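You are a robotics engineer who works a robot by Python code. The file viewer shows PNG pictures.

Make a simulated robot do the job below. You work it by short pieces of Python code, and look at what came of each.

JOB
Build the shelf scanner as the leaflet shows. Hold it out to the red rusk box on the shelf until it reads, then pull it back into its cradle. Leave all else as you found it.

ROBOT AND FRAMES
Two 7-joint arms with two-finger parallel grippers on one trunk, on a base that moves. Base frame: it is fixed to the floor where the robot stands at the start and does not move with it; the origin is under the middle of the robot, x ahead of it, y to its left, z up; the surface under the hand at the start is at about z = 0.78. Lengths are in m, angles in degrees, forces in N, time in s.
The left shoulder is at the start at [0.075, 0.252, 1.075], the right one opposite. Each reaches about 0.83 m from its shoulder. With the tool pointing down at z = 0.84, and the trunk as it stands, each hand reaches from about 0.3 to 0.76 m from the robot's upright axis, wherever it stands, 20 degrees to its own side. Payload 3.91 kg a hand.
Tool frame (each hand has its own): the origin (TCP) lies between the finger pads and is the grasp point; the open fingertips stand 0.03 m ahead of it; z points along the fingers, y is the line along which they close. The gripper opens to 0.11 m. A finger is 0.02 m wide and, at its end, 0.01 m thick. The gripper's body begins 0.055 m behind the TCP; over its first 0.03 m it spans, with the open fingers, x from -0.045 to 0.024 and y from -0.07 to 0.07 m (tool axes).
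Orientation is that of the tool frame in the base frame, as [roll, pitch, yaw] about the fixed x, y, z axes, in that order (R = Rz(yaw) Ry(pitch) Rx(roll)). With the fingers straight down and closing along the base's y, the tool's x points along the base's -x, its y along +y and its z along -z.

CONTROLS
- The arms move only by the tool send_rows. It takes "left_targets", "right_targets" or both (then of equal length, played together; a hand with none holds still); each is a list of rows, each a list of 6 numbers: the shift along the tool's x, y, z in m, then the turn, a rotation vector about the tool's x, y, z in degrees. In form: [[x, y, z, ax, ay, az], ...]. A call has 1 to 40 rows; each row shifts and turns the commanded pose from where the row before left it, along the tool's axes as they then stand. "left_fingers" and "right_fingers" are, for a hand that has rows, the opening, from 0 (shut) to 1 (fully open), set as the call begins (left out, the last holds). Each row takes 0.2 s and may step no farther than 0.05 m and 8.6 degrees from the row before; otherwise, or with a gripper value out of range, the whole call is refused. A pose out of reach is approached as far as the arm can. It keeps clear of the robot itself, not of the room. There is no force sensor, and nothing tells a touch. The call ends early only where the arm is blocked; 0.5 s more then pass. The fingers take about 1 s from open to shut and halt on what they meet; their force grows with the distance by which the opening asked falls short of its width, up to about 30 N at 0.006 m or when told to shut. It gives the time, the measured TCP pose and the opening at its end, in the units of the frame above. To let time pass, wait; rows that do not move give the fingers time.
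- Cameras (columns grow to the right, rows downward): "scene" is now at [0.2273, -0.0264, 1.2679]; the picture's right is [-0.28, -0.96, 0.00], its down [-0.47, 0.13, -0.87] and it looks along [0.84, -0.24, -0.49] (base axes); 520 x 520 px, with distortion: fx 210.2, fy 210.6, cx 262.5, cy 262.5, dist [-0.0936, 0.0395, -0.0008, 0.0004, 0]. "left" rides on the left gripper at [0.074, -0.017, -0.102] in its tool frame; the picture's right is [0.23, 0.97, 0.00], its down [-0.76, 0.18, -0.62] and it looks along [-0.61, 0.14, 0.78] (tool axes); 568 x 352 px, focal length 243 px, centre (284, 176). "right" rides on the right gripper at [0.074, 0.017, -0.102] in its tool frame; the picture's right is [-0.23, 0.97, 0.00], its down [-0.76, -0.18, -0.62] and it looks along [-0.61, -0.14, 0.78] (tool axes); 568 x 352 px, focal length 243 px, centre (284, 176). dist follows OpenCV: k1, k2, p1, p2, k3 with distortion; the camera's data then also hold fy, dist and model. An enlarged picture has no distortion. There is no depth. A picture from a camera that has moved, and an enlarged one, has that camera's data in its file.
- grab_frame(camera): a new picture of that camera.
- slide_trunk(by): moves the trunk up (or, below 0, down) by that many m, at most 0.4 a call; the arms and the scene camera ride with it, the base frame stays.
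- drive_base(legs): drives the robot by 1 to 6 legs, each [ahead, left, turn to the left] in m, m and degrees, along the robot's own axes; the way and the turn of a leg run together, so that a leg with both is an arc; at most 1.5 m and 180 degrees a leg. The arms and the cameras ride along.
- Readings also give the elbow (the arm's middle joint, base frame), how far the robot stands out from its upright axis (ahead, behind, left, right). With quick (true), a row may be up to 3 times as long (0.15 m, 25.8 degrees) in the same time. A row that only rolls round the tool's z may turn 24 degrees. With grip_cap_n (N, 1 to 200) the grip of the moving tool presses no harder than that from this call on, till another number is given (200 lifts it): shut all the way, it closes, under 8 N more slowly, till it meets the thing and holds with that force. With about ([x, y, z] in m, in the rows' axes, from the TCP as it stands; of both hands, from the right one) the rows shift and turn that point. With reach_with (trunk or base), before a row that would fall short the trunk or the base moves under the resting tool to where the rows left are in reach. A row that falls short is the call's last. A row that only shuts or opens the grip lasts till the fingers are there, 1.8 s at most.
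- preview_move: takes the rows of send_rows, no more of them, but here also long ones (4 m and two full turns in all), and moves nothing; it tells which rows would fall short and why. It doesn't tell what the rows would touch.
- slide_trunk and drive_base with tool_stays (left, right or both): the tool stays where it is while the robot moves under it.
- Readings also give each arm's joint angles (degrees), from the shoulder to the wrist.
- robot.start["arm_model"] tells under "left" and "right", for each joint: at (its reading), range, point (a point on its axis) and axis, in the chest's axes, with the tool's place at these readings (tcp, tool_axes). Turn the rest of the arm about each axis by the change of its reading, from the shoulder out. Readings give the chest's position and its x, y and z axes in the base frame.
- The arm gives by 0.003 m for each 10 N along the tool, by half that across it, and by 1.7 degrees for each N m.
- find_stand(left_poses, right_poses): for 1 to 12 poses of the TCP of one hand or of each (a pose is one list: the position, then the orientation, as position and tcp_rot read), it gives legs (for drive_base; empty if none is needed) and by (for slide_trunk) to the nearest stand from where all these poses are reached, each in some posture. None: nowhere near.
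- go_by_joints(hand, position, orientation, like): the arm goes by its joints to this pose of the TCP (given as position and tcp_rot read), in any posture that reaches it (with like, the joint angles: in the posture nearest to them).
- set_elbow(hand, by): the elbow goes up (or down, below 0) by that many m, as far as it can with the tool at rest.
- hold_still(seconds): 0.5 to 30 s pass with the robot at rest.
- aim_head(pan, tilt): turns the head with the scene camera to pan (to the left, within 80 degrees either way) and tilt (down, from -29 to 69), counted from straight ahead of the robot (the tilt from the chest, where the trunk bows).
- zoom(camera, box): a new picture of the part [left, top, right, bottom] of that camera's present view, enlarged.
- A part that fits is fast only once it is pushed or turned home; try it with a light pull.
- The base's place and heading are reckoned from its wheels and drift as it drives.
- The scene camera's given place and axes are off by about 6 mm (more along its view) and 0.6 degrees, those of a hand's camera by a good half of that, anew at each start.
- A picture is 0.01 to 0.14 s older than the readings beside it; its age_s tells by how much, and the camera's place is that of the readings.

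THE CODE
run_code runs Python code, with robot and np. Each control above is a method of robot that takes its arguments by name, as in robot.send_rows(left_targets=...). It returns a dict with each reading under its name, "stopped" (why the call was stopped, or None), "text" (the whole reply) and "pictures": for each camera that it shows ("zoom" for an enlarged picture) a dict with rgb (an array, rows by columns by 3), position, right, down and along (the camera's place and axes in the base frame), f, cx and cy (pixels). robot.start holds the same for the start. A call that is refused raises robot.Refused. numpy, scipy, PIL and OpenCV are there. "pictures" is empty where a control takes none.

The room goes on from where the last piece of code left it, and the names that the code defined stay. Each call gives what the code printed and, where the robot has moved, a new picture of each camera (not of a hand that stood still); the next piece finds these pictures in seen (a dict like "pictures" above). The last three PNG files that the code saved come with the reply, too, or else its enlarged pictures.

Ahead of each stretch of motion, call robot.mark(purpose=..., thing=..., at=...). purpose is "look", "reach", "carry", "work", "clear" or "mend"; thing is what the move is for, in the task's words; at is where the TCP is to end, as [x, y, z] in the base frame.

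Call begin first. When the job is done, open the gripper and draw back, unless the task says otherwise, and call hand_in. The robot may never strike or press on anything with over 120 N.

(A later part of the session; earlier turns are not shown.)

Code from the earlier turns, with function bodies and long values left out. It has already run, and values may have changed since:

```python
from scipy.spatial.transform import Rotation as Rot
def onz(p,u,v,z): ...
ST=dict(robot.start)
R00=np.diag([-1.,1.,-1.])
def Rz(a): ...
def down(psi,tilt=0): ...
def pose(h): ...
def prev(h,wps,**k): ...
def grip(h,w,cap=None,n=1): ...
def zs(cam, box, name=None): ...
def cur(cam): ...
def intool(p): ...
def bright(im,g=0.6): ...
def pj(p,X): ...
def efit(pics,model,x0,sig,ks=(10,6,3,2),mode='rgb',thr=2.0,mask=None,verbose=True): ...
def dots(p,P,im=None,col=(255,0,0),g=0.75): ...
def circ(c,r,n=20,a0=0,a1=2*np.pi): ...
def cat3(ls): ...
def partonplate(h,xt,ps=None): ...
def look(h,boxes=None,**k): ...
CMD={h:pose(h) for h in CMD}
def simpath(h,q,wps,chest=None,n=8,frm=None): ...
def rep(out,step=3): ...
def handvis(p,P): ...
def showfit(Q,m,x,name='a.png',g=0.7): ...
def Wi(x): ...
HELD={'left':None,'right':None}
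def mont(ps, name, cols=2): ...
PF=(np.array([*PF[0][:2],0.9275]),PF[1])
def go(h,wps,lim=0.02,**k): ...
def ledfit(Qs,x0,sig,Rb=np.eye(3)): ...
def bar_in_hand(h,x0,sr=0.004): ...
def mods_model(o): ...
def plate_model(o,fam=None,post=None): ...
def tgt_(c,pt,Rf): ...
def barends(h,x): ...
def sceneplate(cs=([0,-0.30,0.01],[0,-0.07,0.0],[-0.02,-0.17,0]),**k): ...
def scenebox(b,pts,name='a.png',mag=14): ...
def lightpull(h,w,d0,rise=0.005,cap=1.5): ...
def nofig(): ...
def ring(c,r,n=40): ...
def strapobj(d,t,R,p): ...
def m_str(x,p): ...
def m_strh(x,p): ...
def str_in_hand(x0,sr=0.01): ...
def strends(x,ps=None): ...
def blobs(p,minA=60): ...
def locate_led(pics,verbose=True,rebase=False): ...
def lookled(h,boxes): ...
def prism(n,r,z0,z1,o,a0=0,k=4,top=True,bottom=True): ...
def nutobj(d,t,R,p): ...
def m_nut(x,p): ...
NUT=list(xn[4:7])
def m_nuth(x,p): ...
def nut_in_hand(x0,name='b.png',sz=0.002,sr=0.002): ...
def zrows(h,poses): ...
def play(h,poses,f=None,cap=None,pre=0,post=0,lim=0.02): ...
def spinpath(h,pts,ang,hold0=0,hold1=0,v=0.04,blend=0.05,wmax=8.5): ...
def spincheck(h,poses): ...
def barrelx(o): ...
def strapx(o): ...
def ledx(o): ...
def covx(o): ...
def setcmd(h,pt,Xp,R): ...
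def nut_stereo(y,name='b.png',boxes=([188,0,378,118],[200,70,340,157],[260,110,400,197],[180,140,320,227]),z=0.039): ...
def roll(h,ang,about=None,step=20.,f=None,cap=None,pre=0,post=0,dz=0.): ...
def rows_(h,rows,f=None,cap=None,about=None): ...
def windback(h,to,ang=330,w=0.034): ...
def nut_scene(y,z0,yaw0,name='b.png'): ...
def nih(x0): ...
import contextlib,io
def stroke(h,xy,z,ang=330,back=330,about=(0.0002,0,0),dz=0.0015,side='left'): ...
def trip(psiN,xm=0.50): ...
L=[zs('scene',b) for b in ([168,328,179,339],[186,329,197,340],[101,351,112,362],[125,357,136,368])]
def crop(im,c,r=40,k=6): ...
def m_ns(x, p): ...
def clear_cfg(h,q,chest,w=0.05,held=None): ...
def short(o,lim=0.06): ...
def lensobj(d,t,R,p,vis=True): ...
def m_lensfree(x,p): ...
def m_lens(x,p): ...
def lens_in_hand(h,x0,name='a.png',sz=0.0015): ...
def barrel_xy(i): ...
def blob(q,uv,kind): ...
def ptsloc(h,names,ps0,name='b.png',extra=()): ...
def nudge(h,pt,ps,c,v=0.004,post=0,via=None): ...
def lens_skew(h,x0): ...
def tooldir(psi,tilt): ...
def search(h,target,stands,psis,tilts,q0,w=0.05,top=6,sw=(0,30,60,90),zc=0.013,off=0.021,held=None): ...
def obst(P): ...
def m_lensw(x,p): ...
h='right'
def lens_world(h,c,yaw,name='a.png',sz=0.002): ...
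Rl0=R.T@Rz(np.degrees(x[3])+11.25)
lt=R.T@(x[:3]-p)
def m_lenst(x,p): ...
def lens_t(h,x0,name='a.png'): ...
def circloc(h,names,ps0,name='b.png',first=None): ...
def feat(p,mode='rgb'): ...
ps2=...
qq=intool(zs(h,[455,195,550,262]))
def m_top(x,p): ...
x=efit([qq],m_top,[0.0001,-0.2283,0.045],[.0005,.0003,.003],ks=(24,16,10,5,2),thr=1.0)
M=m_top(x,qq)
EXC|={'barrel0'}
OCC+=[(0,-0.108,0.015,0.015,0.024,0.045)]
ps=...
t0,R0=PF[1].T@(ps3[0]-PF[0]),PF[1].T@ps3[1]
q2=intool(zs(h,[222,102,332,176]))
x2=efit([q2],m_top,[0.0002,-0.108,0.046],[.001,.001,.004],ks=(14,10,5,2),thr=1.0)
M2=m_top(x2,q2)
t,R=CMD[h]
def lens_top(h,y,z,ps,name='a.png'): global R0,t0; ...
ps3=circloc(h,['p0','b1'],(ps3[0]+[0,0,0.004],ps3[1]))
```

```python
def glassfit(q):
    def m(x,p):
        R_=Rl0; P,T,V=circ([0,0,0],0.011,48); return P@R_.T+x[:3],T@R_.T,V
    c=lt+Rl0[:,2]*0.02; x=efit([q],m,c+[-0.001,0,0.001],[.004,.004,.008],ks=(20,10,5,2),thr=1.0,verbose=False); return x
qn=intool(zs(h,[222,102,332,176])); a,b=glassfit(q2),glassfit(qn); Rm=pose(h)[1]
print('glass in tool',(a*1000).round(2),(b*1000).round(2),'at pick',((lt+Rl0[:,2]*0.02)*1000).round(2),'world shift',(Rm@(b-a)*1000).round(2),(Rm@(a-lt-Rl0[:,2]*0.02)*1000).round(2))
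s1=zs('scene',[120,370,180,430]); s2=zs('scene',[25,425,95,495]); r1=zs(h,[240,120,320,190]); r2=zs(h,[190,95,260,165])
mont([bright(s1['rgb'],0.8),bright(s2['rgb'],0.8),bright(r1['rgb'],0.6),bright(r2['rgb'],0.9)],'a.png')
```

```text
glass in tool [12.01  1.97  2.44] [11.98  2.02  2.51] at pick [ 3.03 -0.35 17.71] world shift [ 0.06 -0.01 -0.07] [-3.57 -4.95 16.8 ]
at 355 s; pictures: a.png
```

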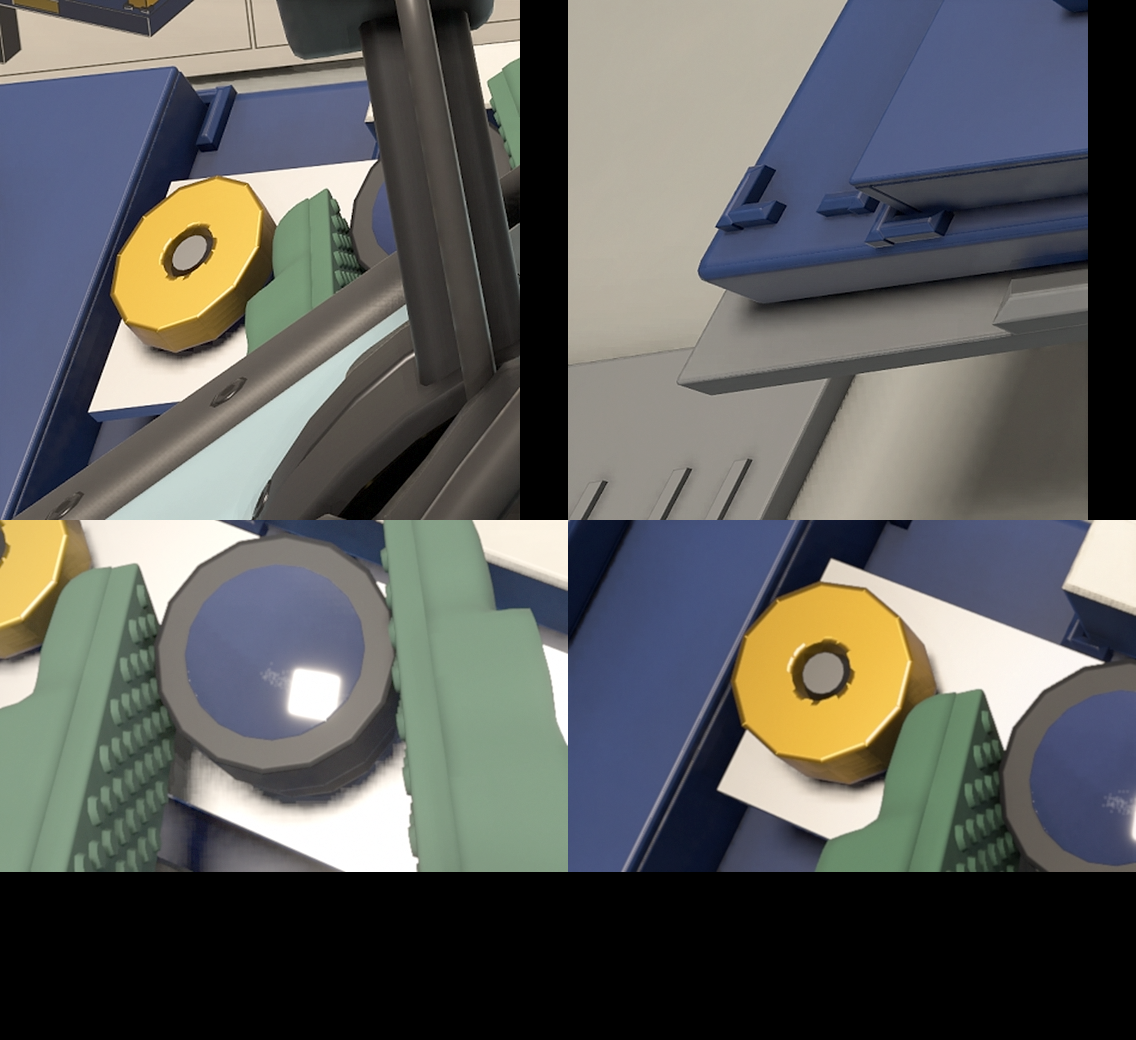

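```python
robot.mark(purpose='mend',thing='set the lens back down on the left camera module',at=list(CMD[h][0]-[0,0,0.010]))
t,R=CMD[h]; go(h,[(t+[0.0005,-0.0003,-0.004],R),(t+[0.0005,-0.0003,-0.0125],R)],v=0.003,blend=0.001,f=0.0,cap=200,pre=1,post=1)
ps2=circloc(h,['p0','b1'],(ps3[0]-[0,0,0.008],ps3[1])); print(partonplate(h,lt,ps2))
mont([bright(zs(h,[222,102,332,176])['rgb'],0.6)],'a.png')
```

```text
go right 8 rows -> [ 0.4231 -0.1093  0.9874] err mm [-1.4 -1.1  3.8] deg [ 0.28 -0.65 -0.75] w 0.0286
circloc res [-0. -0.  0.  0.] TCP on plate [ -12.33 -115.9    57.41] dyaw 0.07
[   0.85 -107.18   28.43]
at 357 s; pictures: scene, right, b.png, a.png
```

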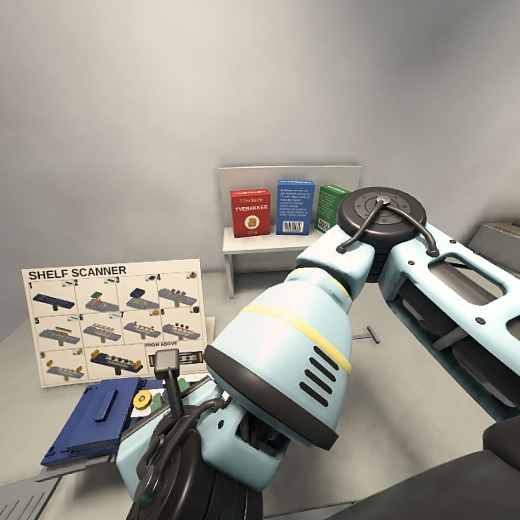

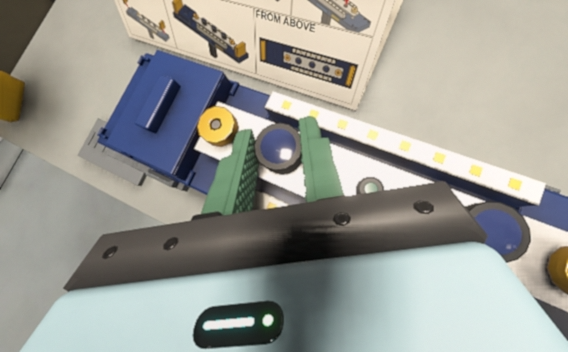

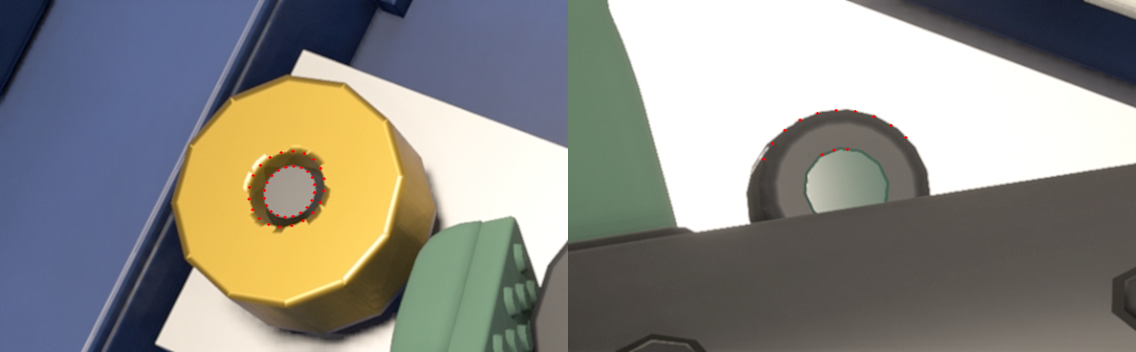

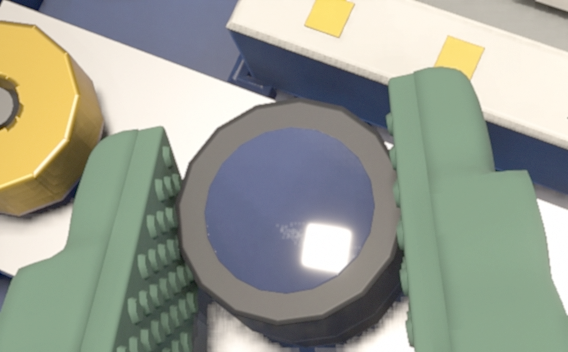

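```python
t,R=CMD[h]; HELD[h]=None
c=PF[0]+PF[1]@[0.0002,-0.108,0.0255]+(pose(h)[0]-ps2[0])*[1,1,0]+[0.001,0.001,0.001]; print(c)
def around(psi,tilt,zc,d): Rr=down(psi,tilt); return (c+[0,0,zc]-Rr@[0,0,d],Rr)
wps=[around(215,46,0.019,0.0235),around(232,32,0.018,0.022),around(250,16,0.017,0.0205),around(268,0,0.0155,0.019)]
out=simpath(h,ST['right_joint angles'],wps); rep(out,3); r=prev(h,wps,frm=CMD[h],v=0.02)
if 'every row' in r['text']:
    robot.mark(purpose='work',thing='regrip the lens upright for screwing',at=list(wps[-1][0]))
    go(h,[(t+[0,0,0.006],R)],v=0.012)
    go(h,wps,f=0.040,pre=1,v=0.02); print(ST['right_joint angles'])
    ps2=circloc(h,['p0','b1'],pose(h)); x,q=lens_skew(h,[0,0,0.0345,0,0,0]); showfit([q],m_lens,x,'a.png',g=0.6); print(partonplate(h,x[:3],ps2))
```

```text
[ 0.4366 -0.1003  0.954 ]
[ 0.428 -0.109  0.99 ] e0.000 clr 0.359 [ 131    8 -100  128   61  -72  -91] elb [ 0.511 -0.447  1.219]
[ 0.433 -0.107  0.991] e0.000 clr 0.331 [ 132    9  -98  117   84  -66 -125] elb [ 0.509 -0.45   1.228]
[ 0.436 -0.102  0.989] e0.000 clr 0.304 [ 132    3  -98  105  101  -75 -153] elb [ 0.504 -0.414  1.227]
[ 0.437 -0.1    0.988] e0.000 clr 0.299 [ 132    0  -98  100  104  -80 -160] elb [ 0.501 -0.399  1.226]
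11 rows: every row is in reach
go right 1 rows -> [ 0.4232 -0.1092  0.9876] err mm [-1.3 -1.  -2. ] deg [ 0.12 -0.4  -0.65] w 0.0286
go right 12 rows -> [ 0.4349 -0.1023  0.9852] err mm [-1.7 -2.  -3.3] deg [-0.41 -0.18 -0.7 ] w 0.0394
[129.9, 0.2, -96.7, 100.6, 102.3, -81.5, -159.1]
circloc res [-0.  -0.   0.   0.1] TCP on plate [   1.29 -107.07   63.63] dyaw -0.16
lens in hand [-0.5 -0.3 35.4] skew -10.7 score 114
[   1.06 -107.79   28.25]
at 361 s; pictures: scene, right, b.png, a.png
```

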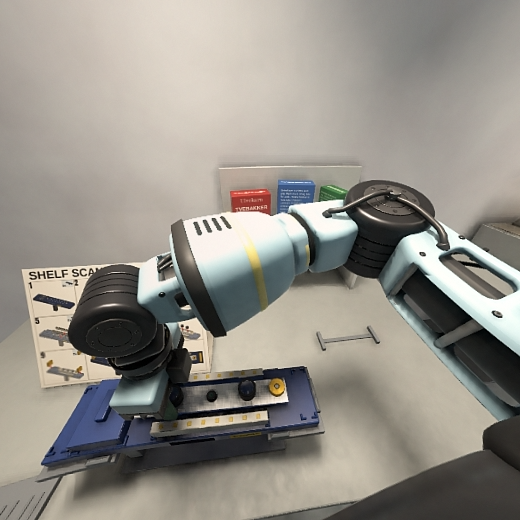

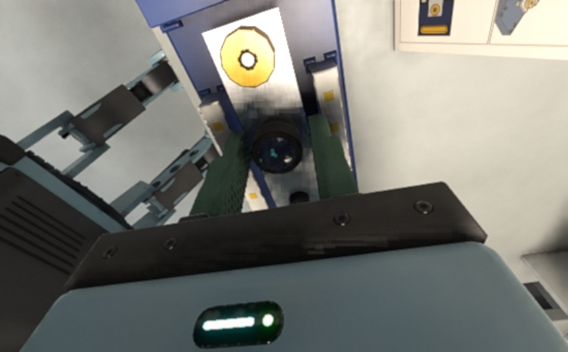

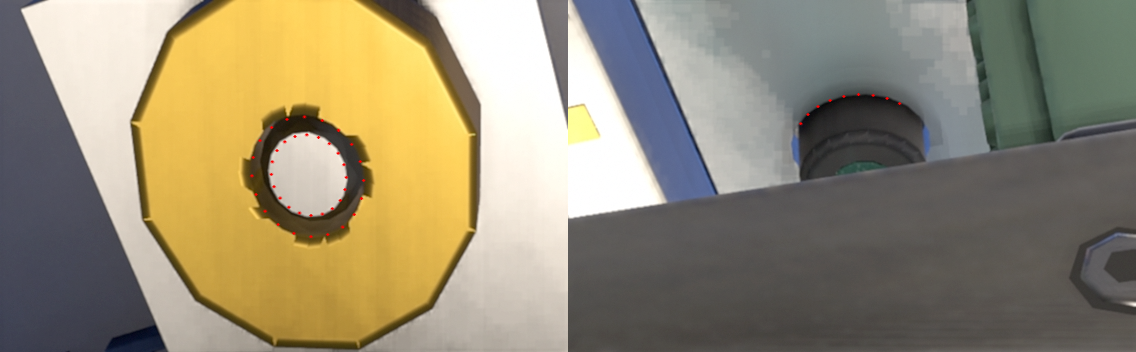

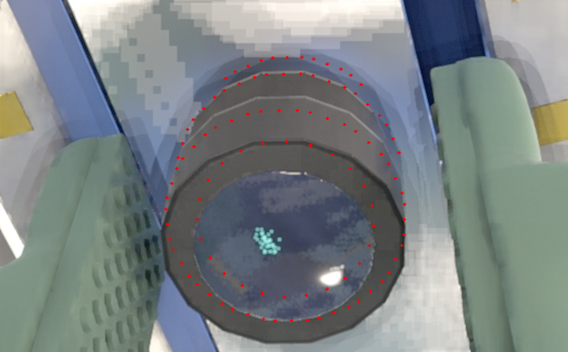

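```python
def lens_skew(h,x0,uv=None):
    q=intool(zs(h,[228,102,338,176] if h=='left' else [222,106,332,180])); best=None; x0=np.array(x0,float)
    for dx in (0,-0.0025,0.0025):
      for a in (-0.13,0,0.13):
        xx=x0.copy(); xx[3]=a; xx[0]+=dx
        with contextlib.redirect_stdout(io.StringIO()) as f: x=efit([q],m_lens,xx,[.002,.001,.0015,.1,.002,.002],ks=(12,8,4,2),thr=1.0)
        s=f.getvalue().split(); sc=int(s[2])/float(s[5])
        if best is None or sc>best[0]: best=(sc,x)
    x=best[1]; print('lens in hand',(x[:3]*1000).round(2),'skew %.1f'%((np.degrees(x[3])+11.25)%22.5-11.25),'score %.0f'%best[0]); return x,q
x,q=lens_skew(h,[-0.0005,0,0.032,0,0,0]); showfit([q],m_lens,x,'b.png',g=0.6)
RNB=([188,0,378,118],[130,0,290,100],[260,30,400,117],[180,80,320,167],[260,110,400,197])
P,ps=look(h,boxes=RNB,show_=[0,1,2,3],sp=0.004,syaw=0.8); print(partonplate(h,x[:3],ps))
```

```text
lens in hand [-0.1  -0.81 30.82] skew 10.7 score 404
coarse [0.002  0.     0.     0.     0.     0.0087]
locate: shift mm [-1.2 -0.3 -1.1] [-0.01  0.65  0.1 ] TCP on plate [   0.9 -108.3   56.3] rot [ -0.48  -0.39 -93.  ]
[  -0.15 -108.56   25.52]
at 361 s; pictures: b.png, a.png
```

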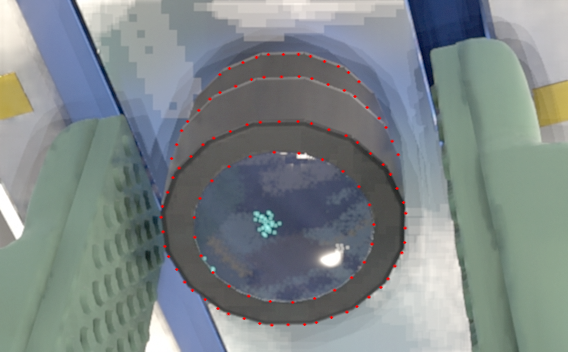

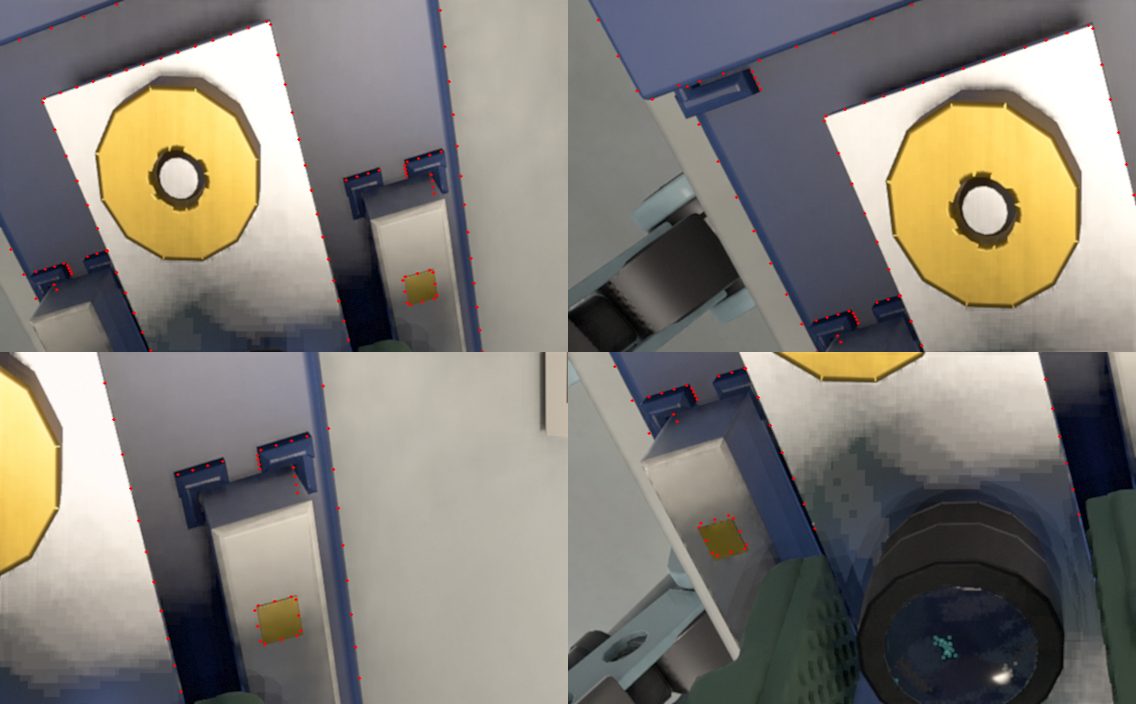

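```python
def m_nuttop(x,p):
    R_=Rot.from_rotvec([x[4],x[5],0]).as_matrix()@R00@Rz(np.degrees(x[3])); o=R_.T@(p['position']-x[:3])
    P,T,V=cat3(prism(12,NUT[0],-0.01,-0.0003,o,bottom=False)+[circ([0,0,-0.0007],0.0029,20)]); return P@R_.T+x[:3],T@R_.T,V
def nut_tool(h,c,show=None):
    base=intool(cur(h)); u,v=pj(base,np.array([c]))[0]; u=np.clip(u,60,508); v=np.clip(v,38,314); q=intool(zs(h,[u-60,v-38,u+60,v+38])); best=None
    uv,_=blob(q,pj(q,np.array([c]))[0],'tip'); c=onz(q,*uv,c[2]+0.0007)-[0,0,0.0007]
    for a in (-0.2,-0.07,0.07,0.2):
        with contextlib.redirect_stdout(io.StringIO()) as f: x=efit([q],m_nuttop,np.r_[c,a,0,0],[.002,.002,.003,.2,.002,.002],ks=(12,8,4,2),thr=1.0)
        s=f.getvalue().split(); sc=int(s[2])/float(s[5])
        if best is None or sc>best[0]: best=(sc,x)
    if show: showfit([q],m_nuttop,best[1],show)
    return best[1][:3]
def lens_vs_nut(h,x,y=-0.058):
    R=PF[1].T@pose(h)[1]; c=x[:3]+R.T@[0,y+ (0.108 if y>-0.1 else 0.228),0.0125]; n=nut_tool(h,c,'b.png'); d=R@(x[:3]-n)*1000; print('lens bottom from nut top',d.round(2)); return d
d0=lens_vs_nut(h,x)
robot.mark(purpose='work',thing='screw the lens onto the left camera module',at=list(CMD[h][0]))
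rows_(h,[[0.0004,-0.0004,-0.0025,0,0,0]]); grip(h,0.0); rows_(h,[[0,0,0.003,0,0,0]])
x1,q=lens_skew(h,x+[0,0,0.0025,0,0,0]); d1=lens_vs_nut(h,x1)
r=roll(h,326,about=[0.0003,0,0],step=22); x2,q2=lens_skew(h,x1); d2=lens_vs_nut(h,x2)
mont([bright(q['rgb'],0.6),bright(q2['rgb'],0.6)],'a.png')
```

```text
lens bottom from nut top [ -0.6  -50.77 -11.83]
rows 1 -> [ 0.435  -0.1     0.9883] err mm [-1.2 -0.1 -2.7] deg [-0.41 -0.18 -0.8 ] w 0.0394 q7 -159.0 None
grip right 0.0285 [0.435, -0.1, 0.9883] None
rows 1 -> [ 0.4349 -0.1     0.9883] err mm [-1.3 -0.1  0.3] deg [-0.31 -0.19 -0.8 ] w 0.0285 q7 -159.0 None
lens in hand [-1.27 -0.37 32.88] skew 11.0 score 355
lens bottom from nut top [ -0.63 -50.85 -12.02]
roll 326 -> [ 0.4354 -0.1001  0.9858] err mm [-1.  -0.2 -2.2] deg [-0.09 -0.05 -0.8 ] w 0.0285 q7 154.3 None
lens in hand [-1.32 -0.35 32.88] skew 11.1 score 252
lens bottom from nut top [ -1.05 -50.09 -10.38]
at 366 s; pictures: scene, right, b.png, a.png
```

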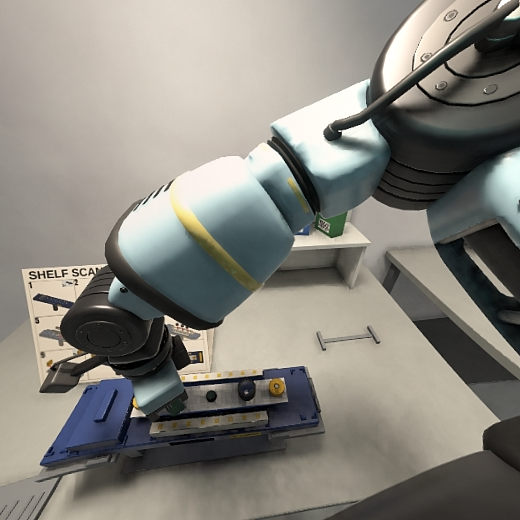

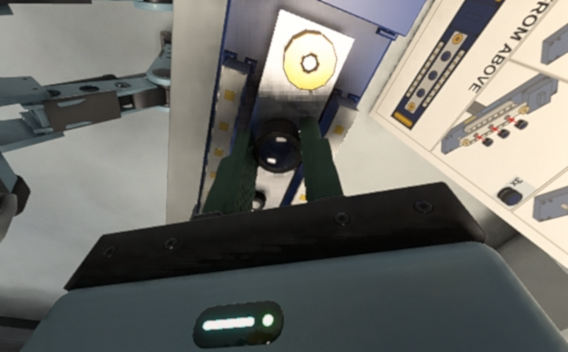

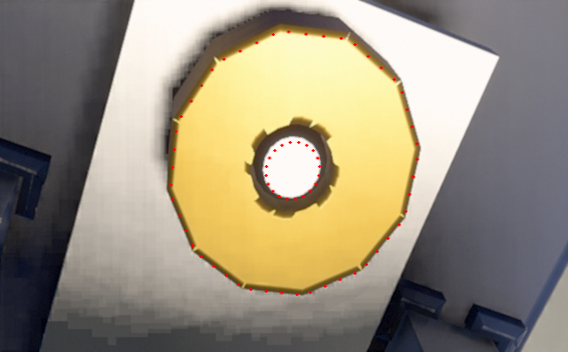

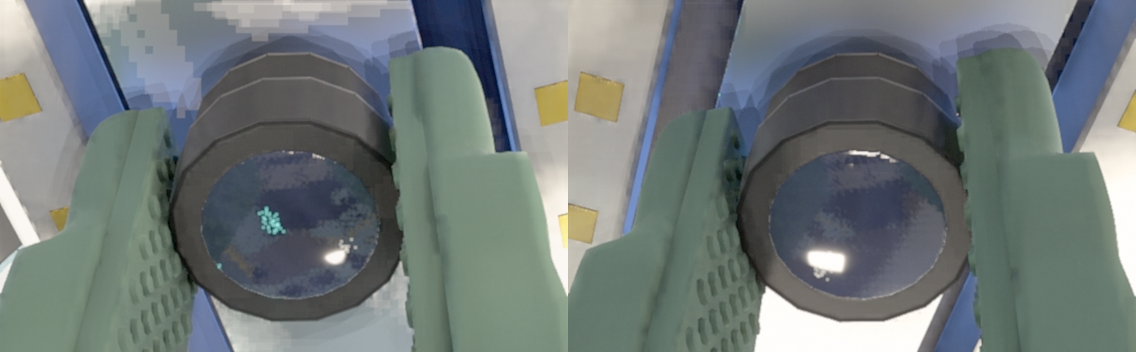

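```python
P,ps=look(h,boxes=([220,0,410,118],[180,30,320,117],[280,0,440,100],[170,90,310,177],[260,90,400,177]),show_=[0,1,2,3],sp=0.004,syaw=0.8); print(partonplate(h,x2[:3],ps))
print(ST['right_joint angles'],ST['right_elbow'],ST['chest position'])
s1=zs('scene',[150,370,270,430]); mont([bright(s1['rgb'],0.6)],'b.png')
```

```text
coarse [ 0.002   0.001   0.      0.      0.     -0.0087]
locate: shift mm [-1.8 -0.8 -1.1] [-0.    0.    0.22] TCP on plate [  -0.2 -107.2   57.8] rot [ -0.05  -0.07 -58.93]
[   0.17 -108.59   24.95]
[154.6, -7.7, -118.6, 100.4, 128.7, -56.6, 154.3] [0.4385, -0.3672, 1.3305] [0.1274, -0.2364, 1.15]
at 366 s; pictures: a.png, b.png
```

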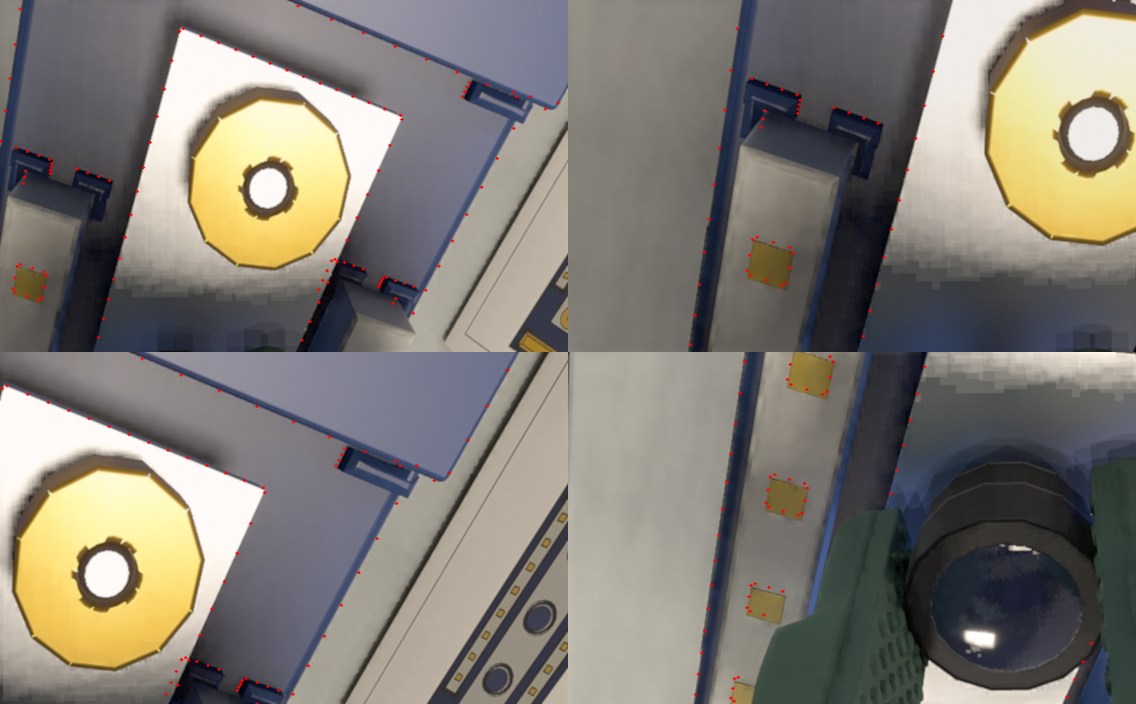

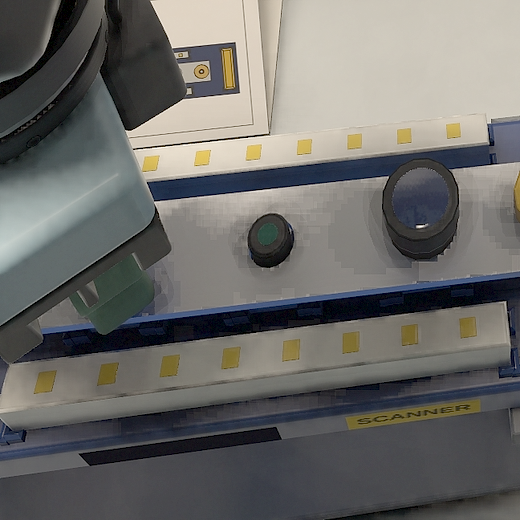

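```python
RNB2=([220,0,410,118],[180,30,320,117],[280,0,440,100],[170,90,310,177],[260,90,400,177])
def lstroke(h,ang,back,x,dz0=0.0,push=0.0015,thing='screw the lens onto the left camera module',split=None,about=(0.0003,0,0)):
    t,R=CMD[h]; robot.mark(purpose='work',thing=thing,at=list(t))
    windback(h,t+[0,0,dz0],ang=back,w=0.038); xa,qa=lens_skew(h,x); grip(h,0.0)
    parts=[ang] if split is None else [ang-split,split]; Qs=[qa]
    for i,a in enumerate(parts):
        roll(h,a,about=list(about),step=23.9,dz=push if i==0 else 0); xa,qa=lens_skew(h,xa); Qs.append(qa)
    mont([bright(k['rgb'],0.6) for k in Qs],'b.png'); return xa
x3=lstroke(h,315,315,x2,dz0=0.001,split=34)
P,ps=look(h,boxes=RNB2,sp=0.004,syaw=0.8); print(partonplate(h,x3[:3],ps)); print(ST['right_joint angles'],ST['right_elbow'])
```

```text
rows 15 -> [ 0.4351 -0.0998  0.9863] err mm [-1.3  0.1 -2.7] deg [-0.22 -0.05 -0.3 ] w 0.0377 q7 -147.7 None
lens in hand [-0.15 -0.5  31.95] skew 10.8 score 362
grip right 0.0286 [0.4349, -0.0998, 0.9863] None
roll 281 -> [ 0.4348 -0.101   0.9853] err mm [-1.9 -1.3 -2.2] deg [-0.09  0.04 -0.5 ] w 0.0285 q7 125.1 None
lens in hand [-0.18 -0.18 31.68] skew 10.7 score 255
roll 34 -> [ 0.4348 -0.1011  0.9852] err mm [-1.8 -1.3 -2.3] deg [-0.24  0.2  -0.7 ] w 0.0285 q7 154.8 None
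lens in hand [-0.44 -0.26 32.04] skew 10.6 score 320
coarse [ 0.002   0.      0.      0.      0.     -0.0175]
locate: shift mm [-2.2 -0.5 -1.7] [-0.  -0.   0.4] TCP on plate [   0.3 -107.9   56.1] rot [ -0.22  -0.04 -58.73]
[   0.25 -108.54   24.01]
[153.5, -7.3, -118.3, 100.4, 127.5, -57.0, 154.8] [0.4399, -0.3696, 1.3275]
at 374 s; pictures: scene, b.png
```

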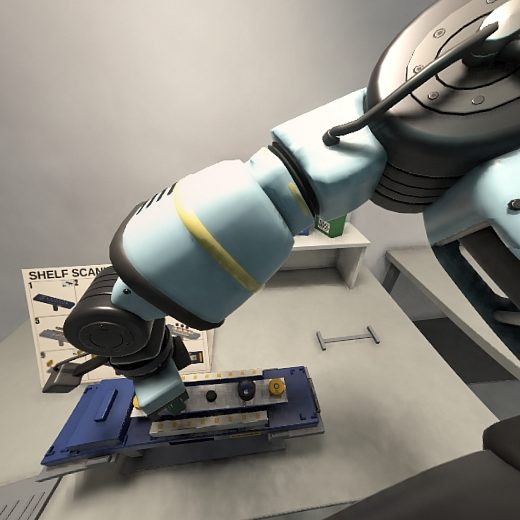

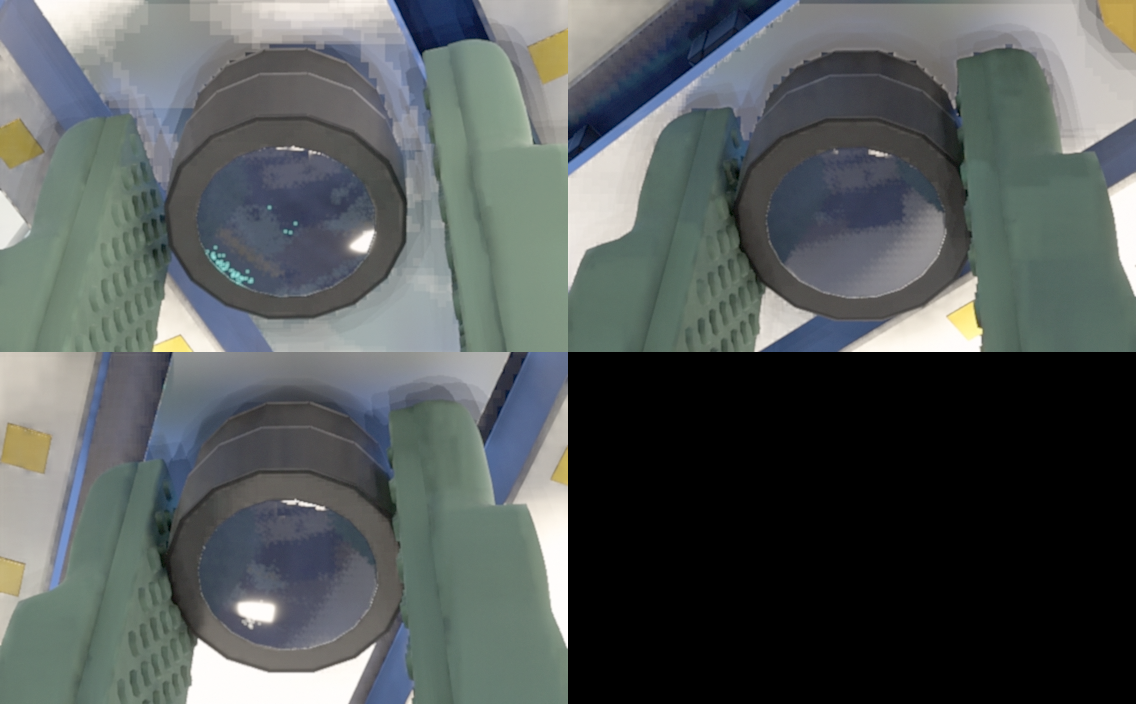

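```python
x4=lstroke(h,315,315,x3,dz0=0.0025,push=0.001,split=34)
P,ps=look(h,boxes=RNB2,sp=0.004,syaw=0.8); print(partonplate(h,x4[:3],ps)); print(ST['right_joint angles'],ST['right_elbow'])
```

```text
rows 15 -> [ 0.4339 -0.1008  0.9899] err mm [-2.7 -1.  -0.1] deg [-0.31 -0.03 -0.6 ] w 0.0376 q7 -147.4 None
lens in hand [-0.67 -0.48 35.18] skew 10.8 score 350
grip right 0.0286 [0.4339, -0.1008, 0.9899] None
roll 281 -> [ 0.4359 -0.1002  0.9875] err mm [-1.  -0.6 -1.5] deg [-0.13 -0.05 -0.9 ] w 0.0286 q7 125.6 None
lens in hand [-0.66 -0.25 35.45] skew 10.9 score 238
roll 34 -> [ 0.4359 -0.1001  0.9874] err mm [-0.9 -0.3 -1.6] deg [-0.14  0.03 -0.8 ] w 0.0286 q7 155.5 None
lens in hand [-0.7  -0.28 35.59] skew 10.7 score 279
coarse [ 0.002   0.001   0.      0.      0.     -0.0262]
locate: shift mm [-2.2 -1.5 -1.2] [-0.   -0.    0.67] TCP on plate [   0.2 -107.7   58.8] rot [ -0.13  -0.06 -58.59]
[   0.26 -108.51   23.19]
[153.0, -6.7, -117.2, 100.3, 126.6, -58.3, 155.5] [0.4457, -0.3714, 1.3241]
at 382 s; pictures: scene, b.png
```

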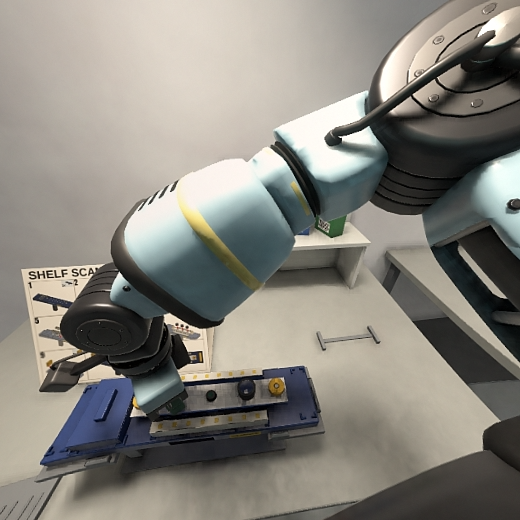

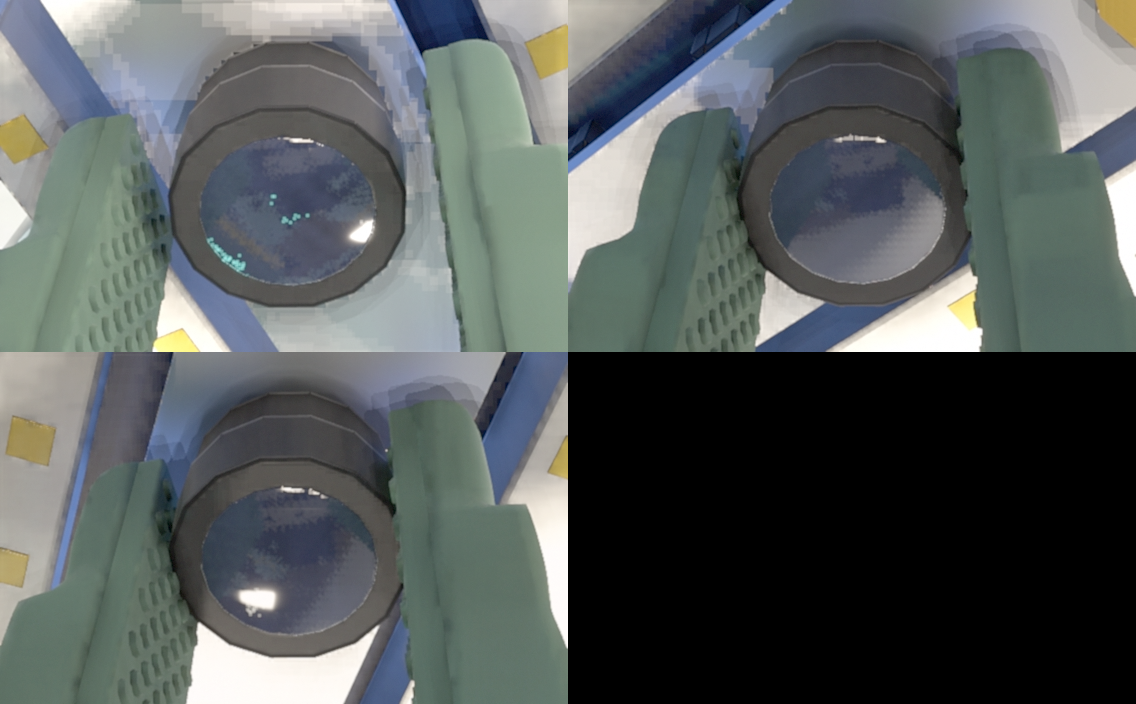

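```python
x5=lstroke(h,315,315,x4,dz0=0.0,push=0.001,split=34)
P,ps=look(h,boxes=RNB2,sp=0.004,syaw=0.8); print(partonplate(h,x5[:3],ps)); print(ST['right_joint angles'],ST['right_elbow'])
```

```text
rows 15 -> [ 0.4373 -0.1005  0.9862] err mm [ 0.5 -0.7 -2.8] deg [-0.49  0.11 -0.4 ] w 0.0375 q7 -147.8 None
lens in hand [-0.35 -0.64 33.57] skew 10.4 score 362
grip right 0.0283 [0.437, -0.1004, 0.9862] None
roll 281 -> [ 0.4362 -0.1026  0.9855] err mm [-1.  -3.  -2.5] deg [-0.19  0.3   0.  ] w 0.0285 q7 124.9 None
lens in hand [ 1.23 -0.27 32.85] skew -6.3 score 195
roll 34 -> [ 0.4361 -0.1019  0.9839] err mm [-0.9 -2.2 -4.1] deg [-0.55  0.13 -0.3 ] w 0.0285 q7 155.9 None
lens in hand [ 0.51 -0.21 32.92] skew -1.0 score 282
coarse [ 0.002   0.      0.      0.      0.     -0.0087]
locate: shift mm [-2.1 -0.3 -1.1] [-0.   -0.    0.61] TCP on plate [   0.7 -108.5   55.7] rot [ -0.42  -0.36 -57.99]
[   0.14 -108.44   22.76]
[151.0, -6.5, -116.5, 100.1, 124.6, -59.4, 155.9] [0.4495, -0.3733, 1.3181]
at 390 s; pictures: scene, b.png
```

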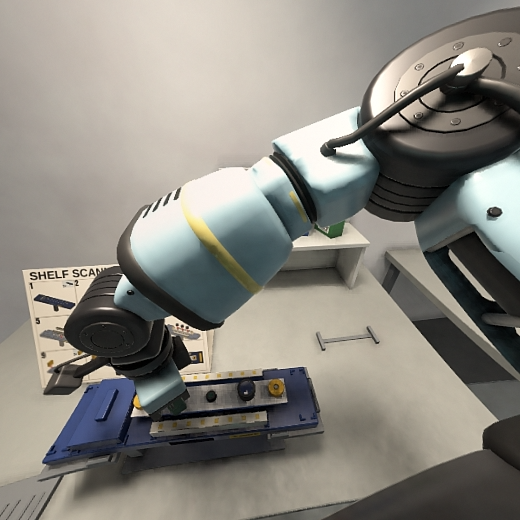

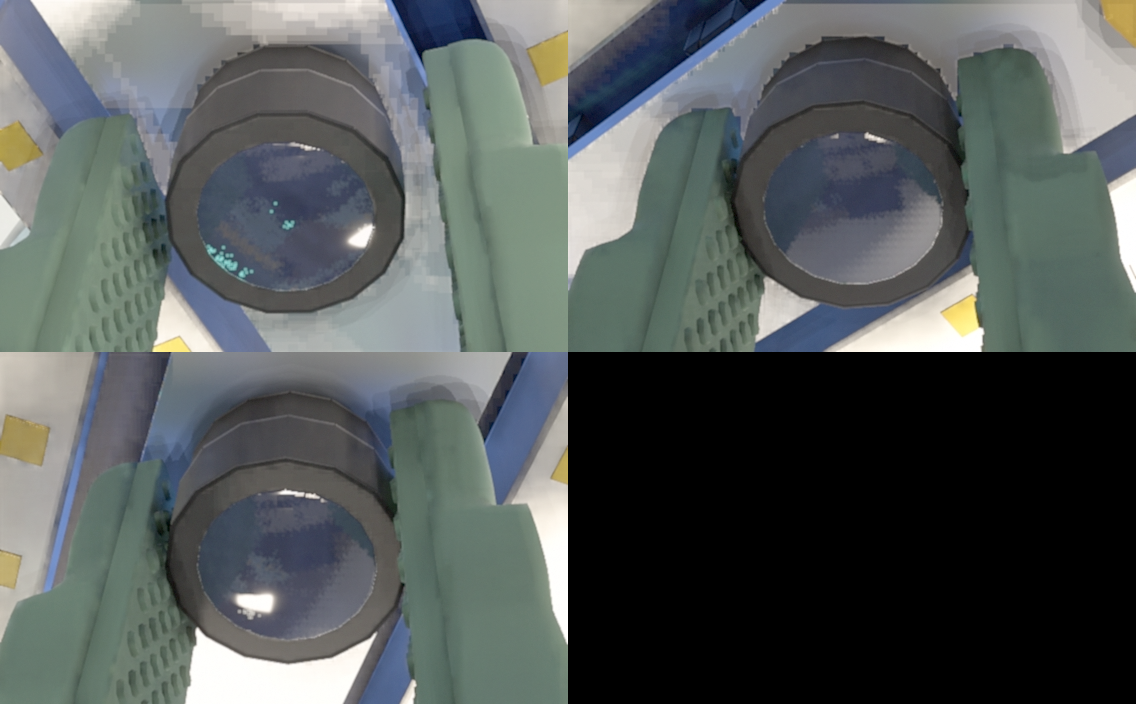

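```python
a=zs(h,[222,106,332,180]); roll(h,11,about=[0.0003,0,0],step=6); x6,q=lens_skew(h,x5)
mont([bright(a['rgb'],0.6),bright(q['rgb'],0.6)],'b.png')
```

```text
roll 11 -> [ 0.4361 -0.1021  0.9838] err mm [-0.9 -2.3 -4.2] deg [-0.24  0.34 -0.3 ] w 0.0285 q7 165.9 None
lens in hand [ 0.38 -0.25 33.12] skew 8.0 score 316
at 391 s; pictures: scene, right, b.png
```

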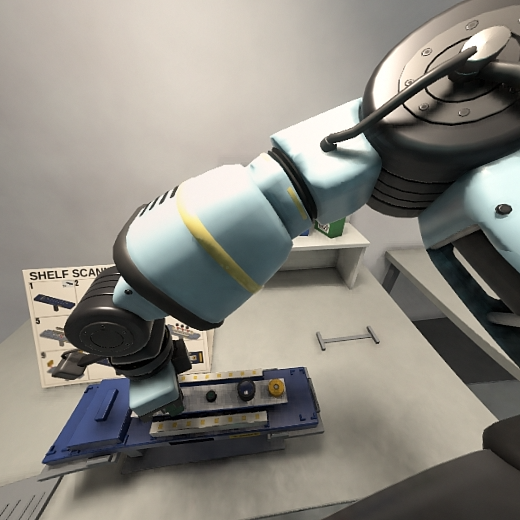

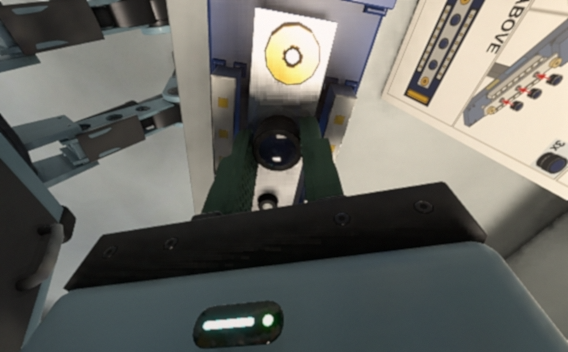

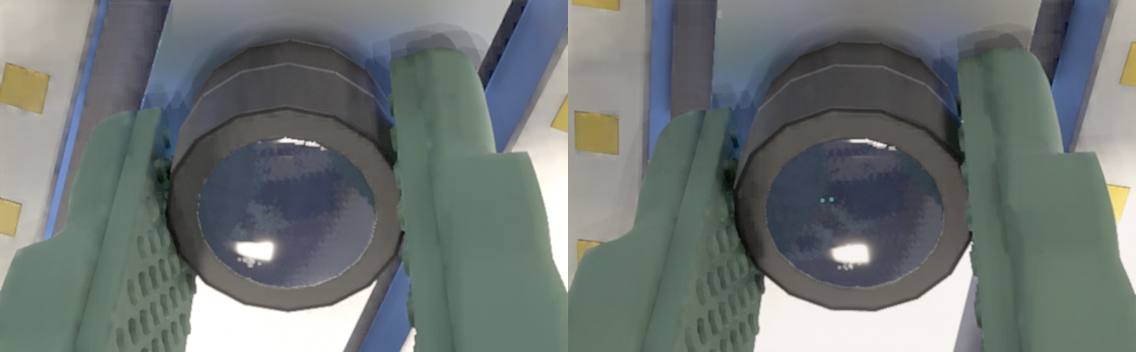

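```python
P,ps=look(h,boxes=([200,0,390,118],[180,30,320,117],[270,0,430,100],[170,90,310,177],[260,90,400,177]),sp=0.004,syaw=0.8); print(partonplate(h,x6[:3],ps))
s1=zs('scene',[270,395,335,460]); s2=zs('scene',[35,430,100,495]); s3=zs('scene',[225,370,270,415])
mont([bright(s1['rgb'],0.7),bright(s2['rgb'],0.7),bright(s3['rgb'],0.6),crop(L[3]['rgb'],(178,240),r=52,k=5)],'a.png')
```

```text
coarse [ 0.002   0.001   0.      0.      0.     -0.0262]
locate: shift mm [-2.6 -1.  -1.6] [0.   0.   0.77] TCP on plate [   0.4 -108.6   55. ] rot [ -0.4   -0.01 -68.91]
[  -0.17 -108.42   21.92]
at 391 s; pictures: a.png
```

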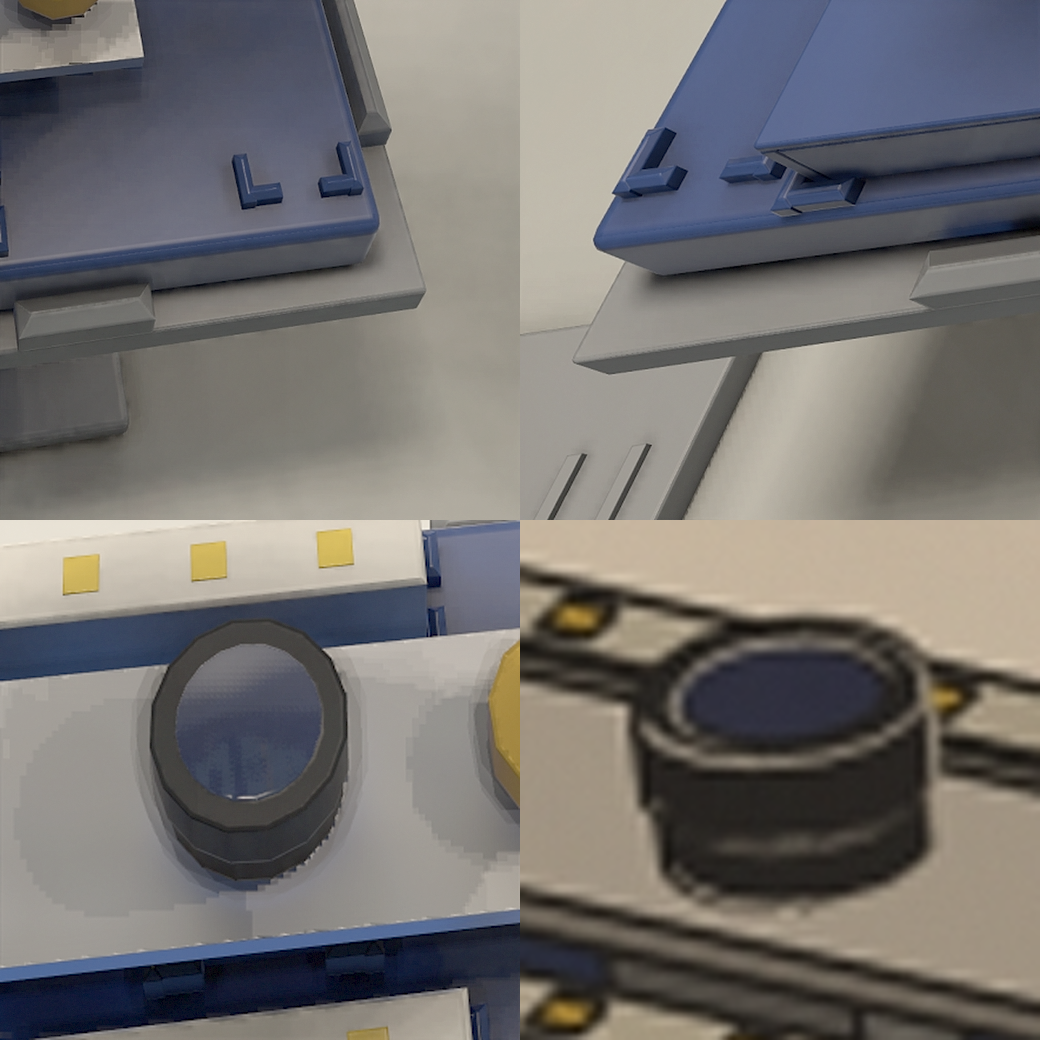

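```python
t,R=CMD[h]; robot.mark(purpose='work',thing='tighten the lens on the left camera module',at=list(t))
windback(h,t+[0,0,0.0015],ang=135,w=0.038); xa,qa=lens_skew(h,x6); s0=zs('scene',[150,385,215,450]); grip(h,0.0); Qs=[qa]
for a in (90,34,11):
    roll(h,a,about=[0.0003,0,0],step=23); xa,qa=lens_skew(h,xa); Qs.append(qa)
P,ps=look(h,boxes=([200,0,390,118],[180,30,320,117],[270,0,430,100],[170,90,310,177],[260,90,400,177]),sp=0.004,syaw=0.8); print(partonplate(h,xa[:3],ps))
mont([bright(k['rgb'],0.6) for k in Qs],'b.png'); mont([bright(s0['rgb'],0.5),bright(zs('scene',[150,385,215,450])['rgb'],0.5)],'a.png')
```

```text
rows 7 -> [ 0.4362 -0.1012  0.9873] err mm [-0.8 -1.4 -2.2] deg [-0.31  0.03 -0.4 ] w 0.0375 q7 40.2 None
lens in hand [ 0.45  0.97 34.96] skew 8.9 score 371
grip right 0.0284 [0.4349, -0.1008, 0.9863] None
roll 90 -> [ 0.4365 -0.1027  0.9875] err mm [-0.6 -2.5 -2. ] deg [-0.45 -0.02 -0.2 ] w 0.0284 q7 125.5 None
lens in hand [ 1.39 -0.31 34.87] skew -0.4 score 198
roll 34 -> [ 0.436  -0.1008  0.9861] err mm [-1.  -0.5 -3.4] deg [-0.28  0.06  0.2 ] w 0.0287 q7 156.3 None
lens in hand [-0.25 -0.24 35.03] skew 9.8 score 276
roll 11 -> [ 0.436  -0.1008  0.9863] err mm [-1.  -0.5 -3.2] deg [-0.29  0.21 -0.3 ] w 0.0287 q7 165.9 None
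lens in hand [-0.16 -0.21 35.17] skew -1.4 score 296
coarse [0.002 0.    0.    0.    0.    0.   ]
locate: shift mm [-1.8 -0.7 -1.7] [0.   0.   0.37] TCP on plate [   0.2 -108.    57.2] rot [ -0.27  -0.13 -69.4 ]
[  -0.1  -108.31   22.06]
at 397 s; pictures: scene, b.png, a.png
```

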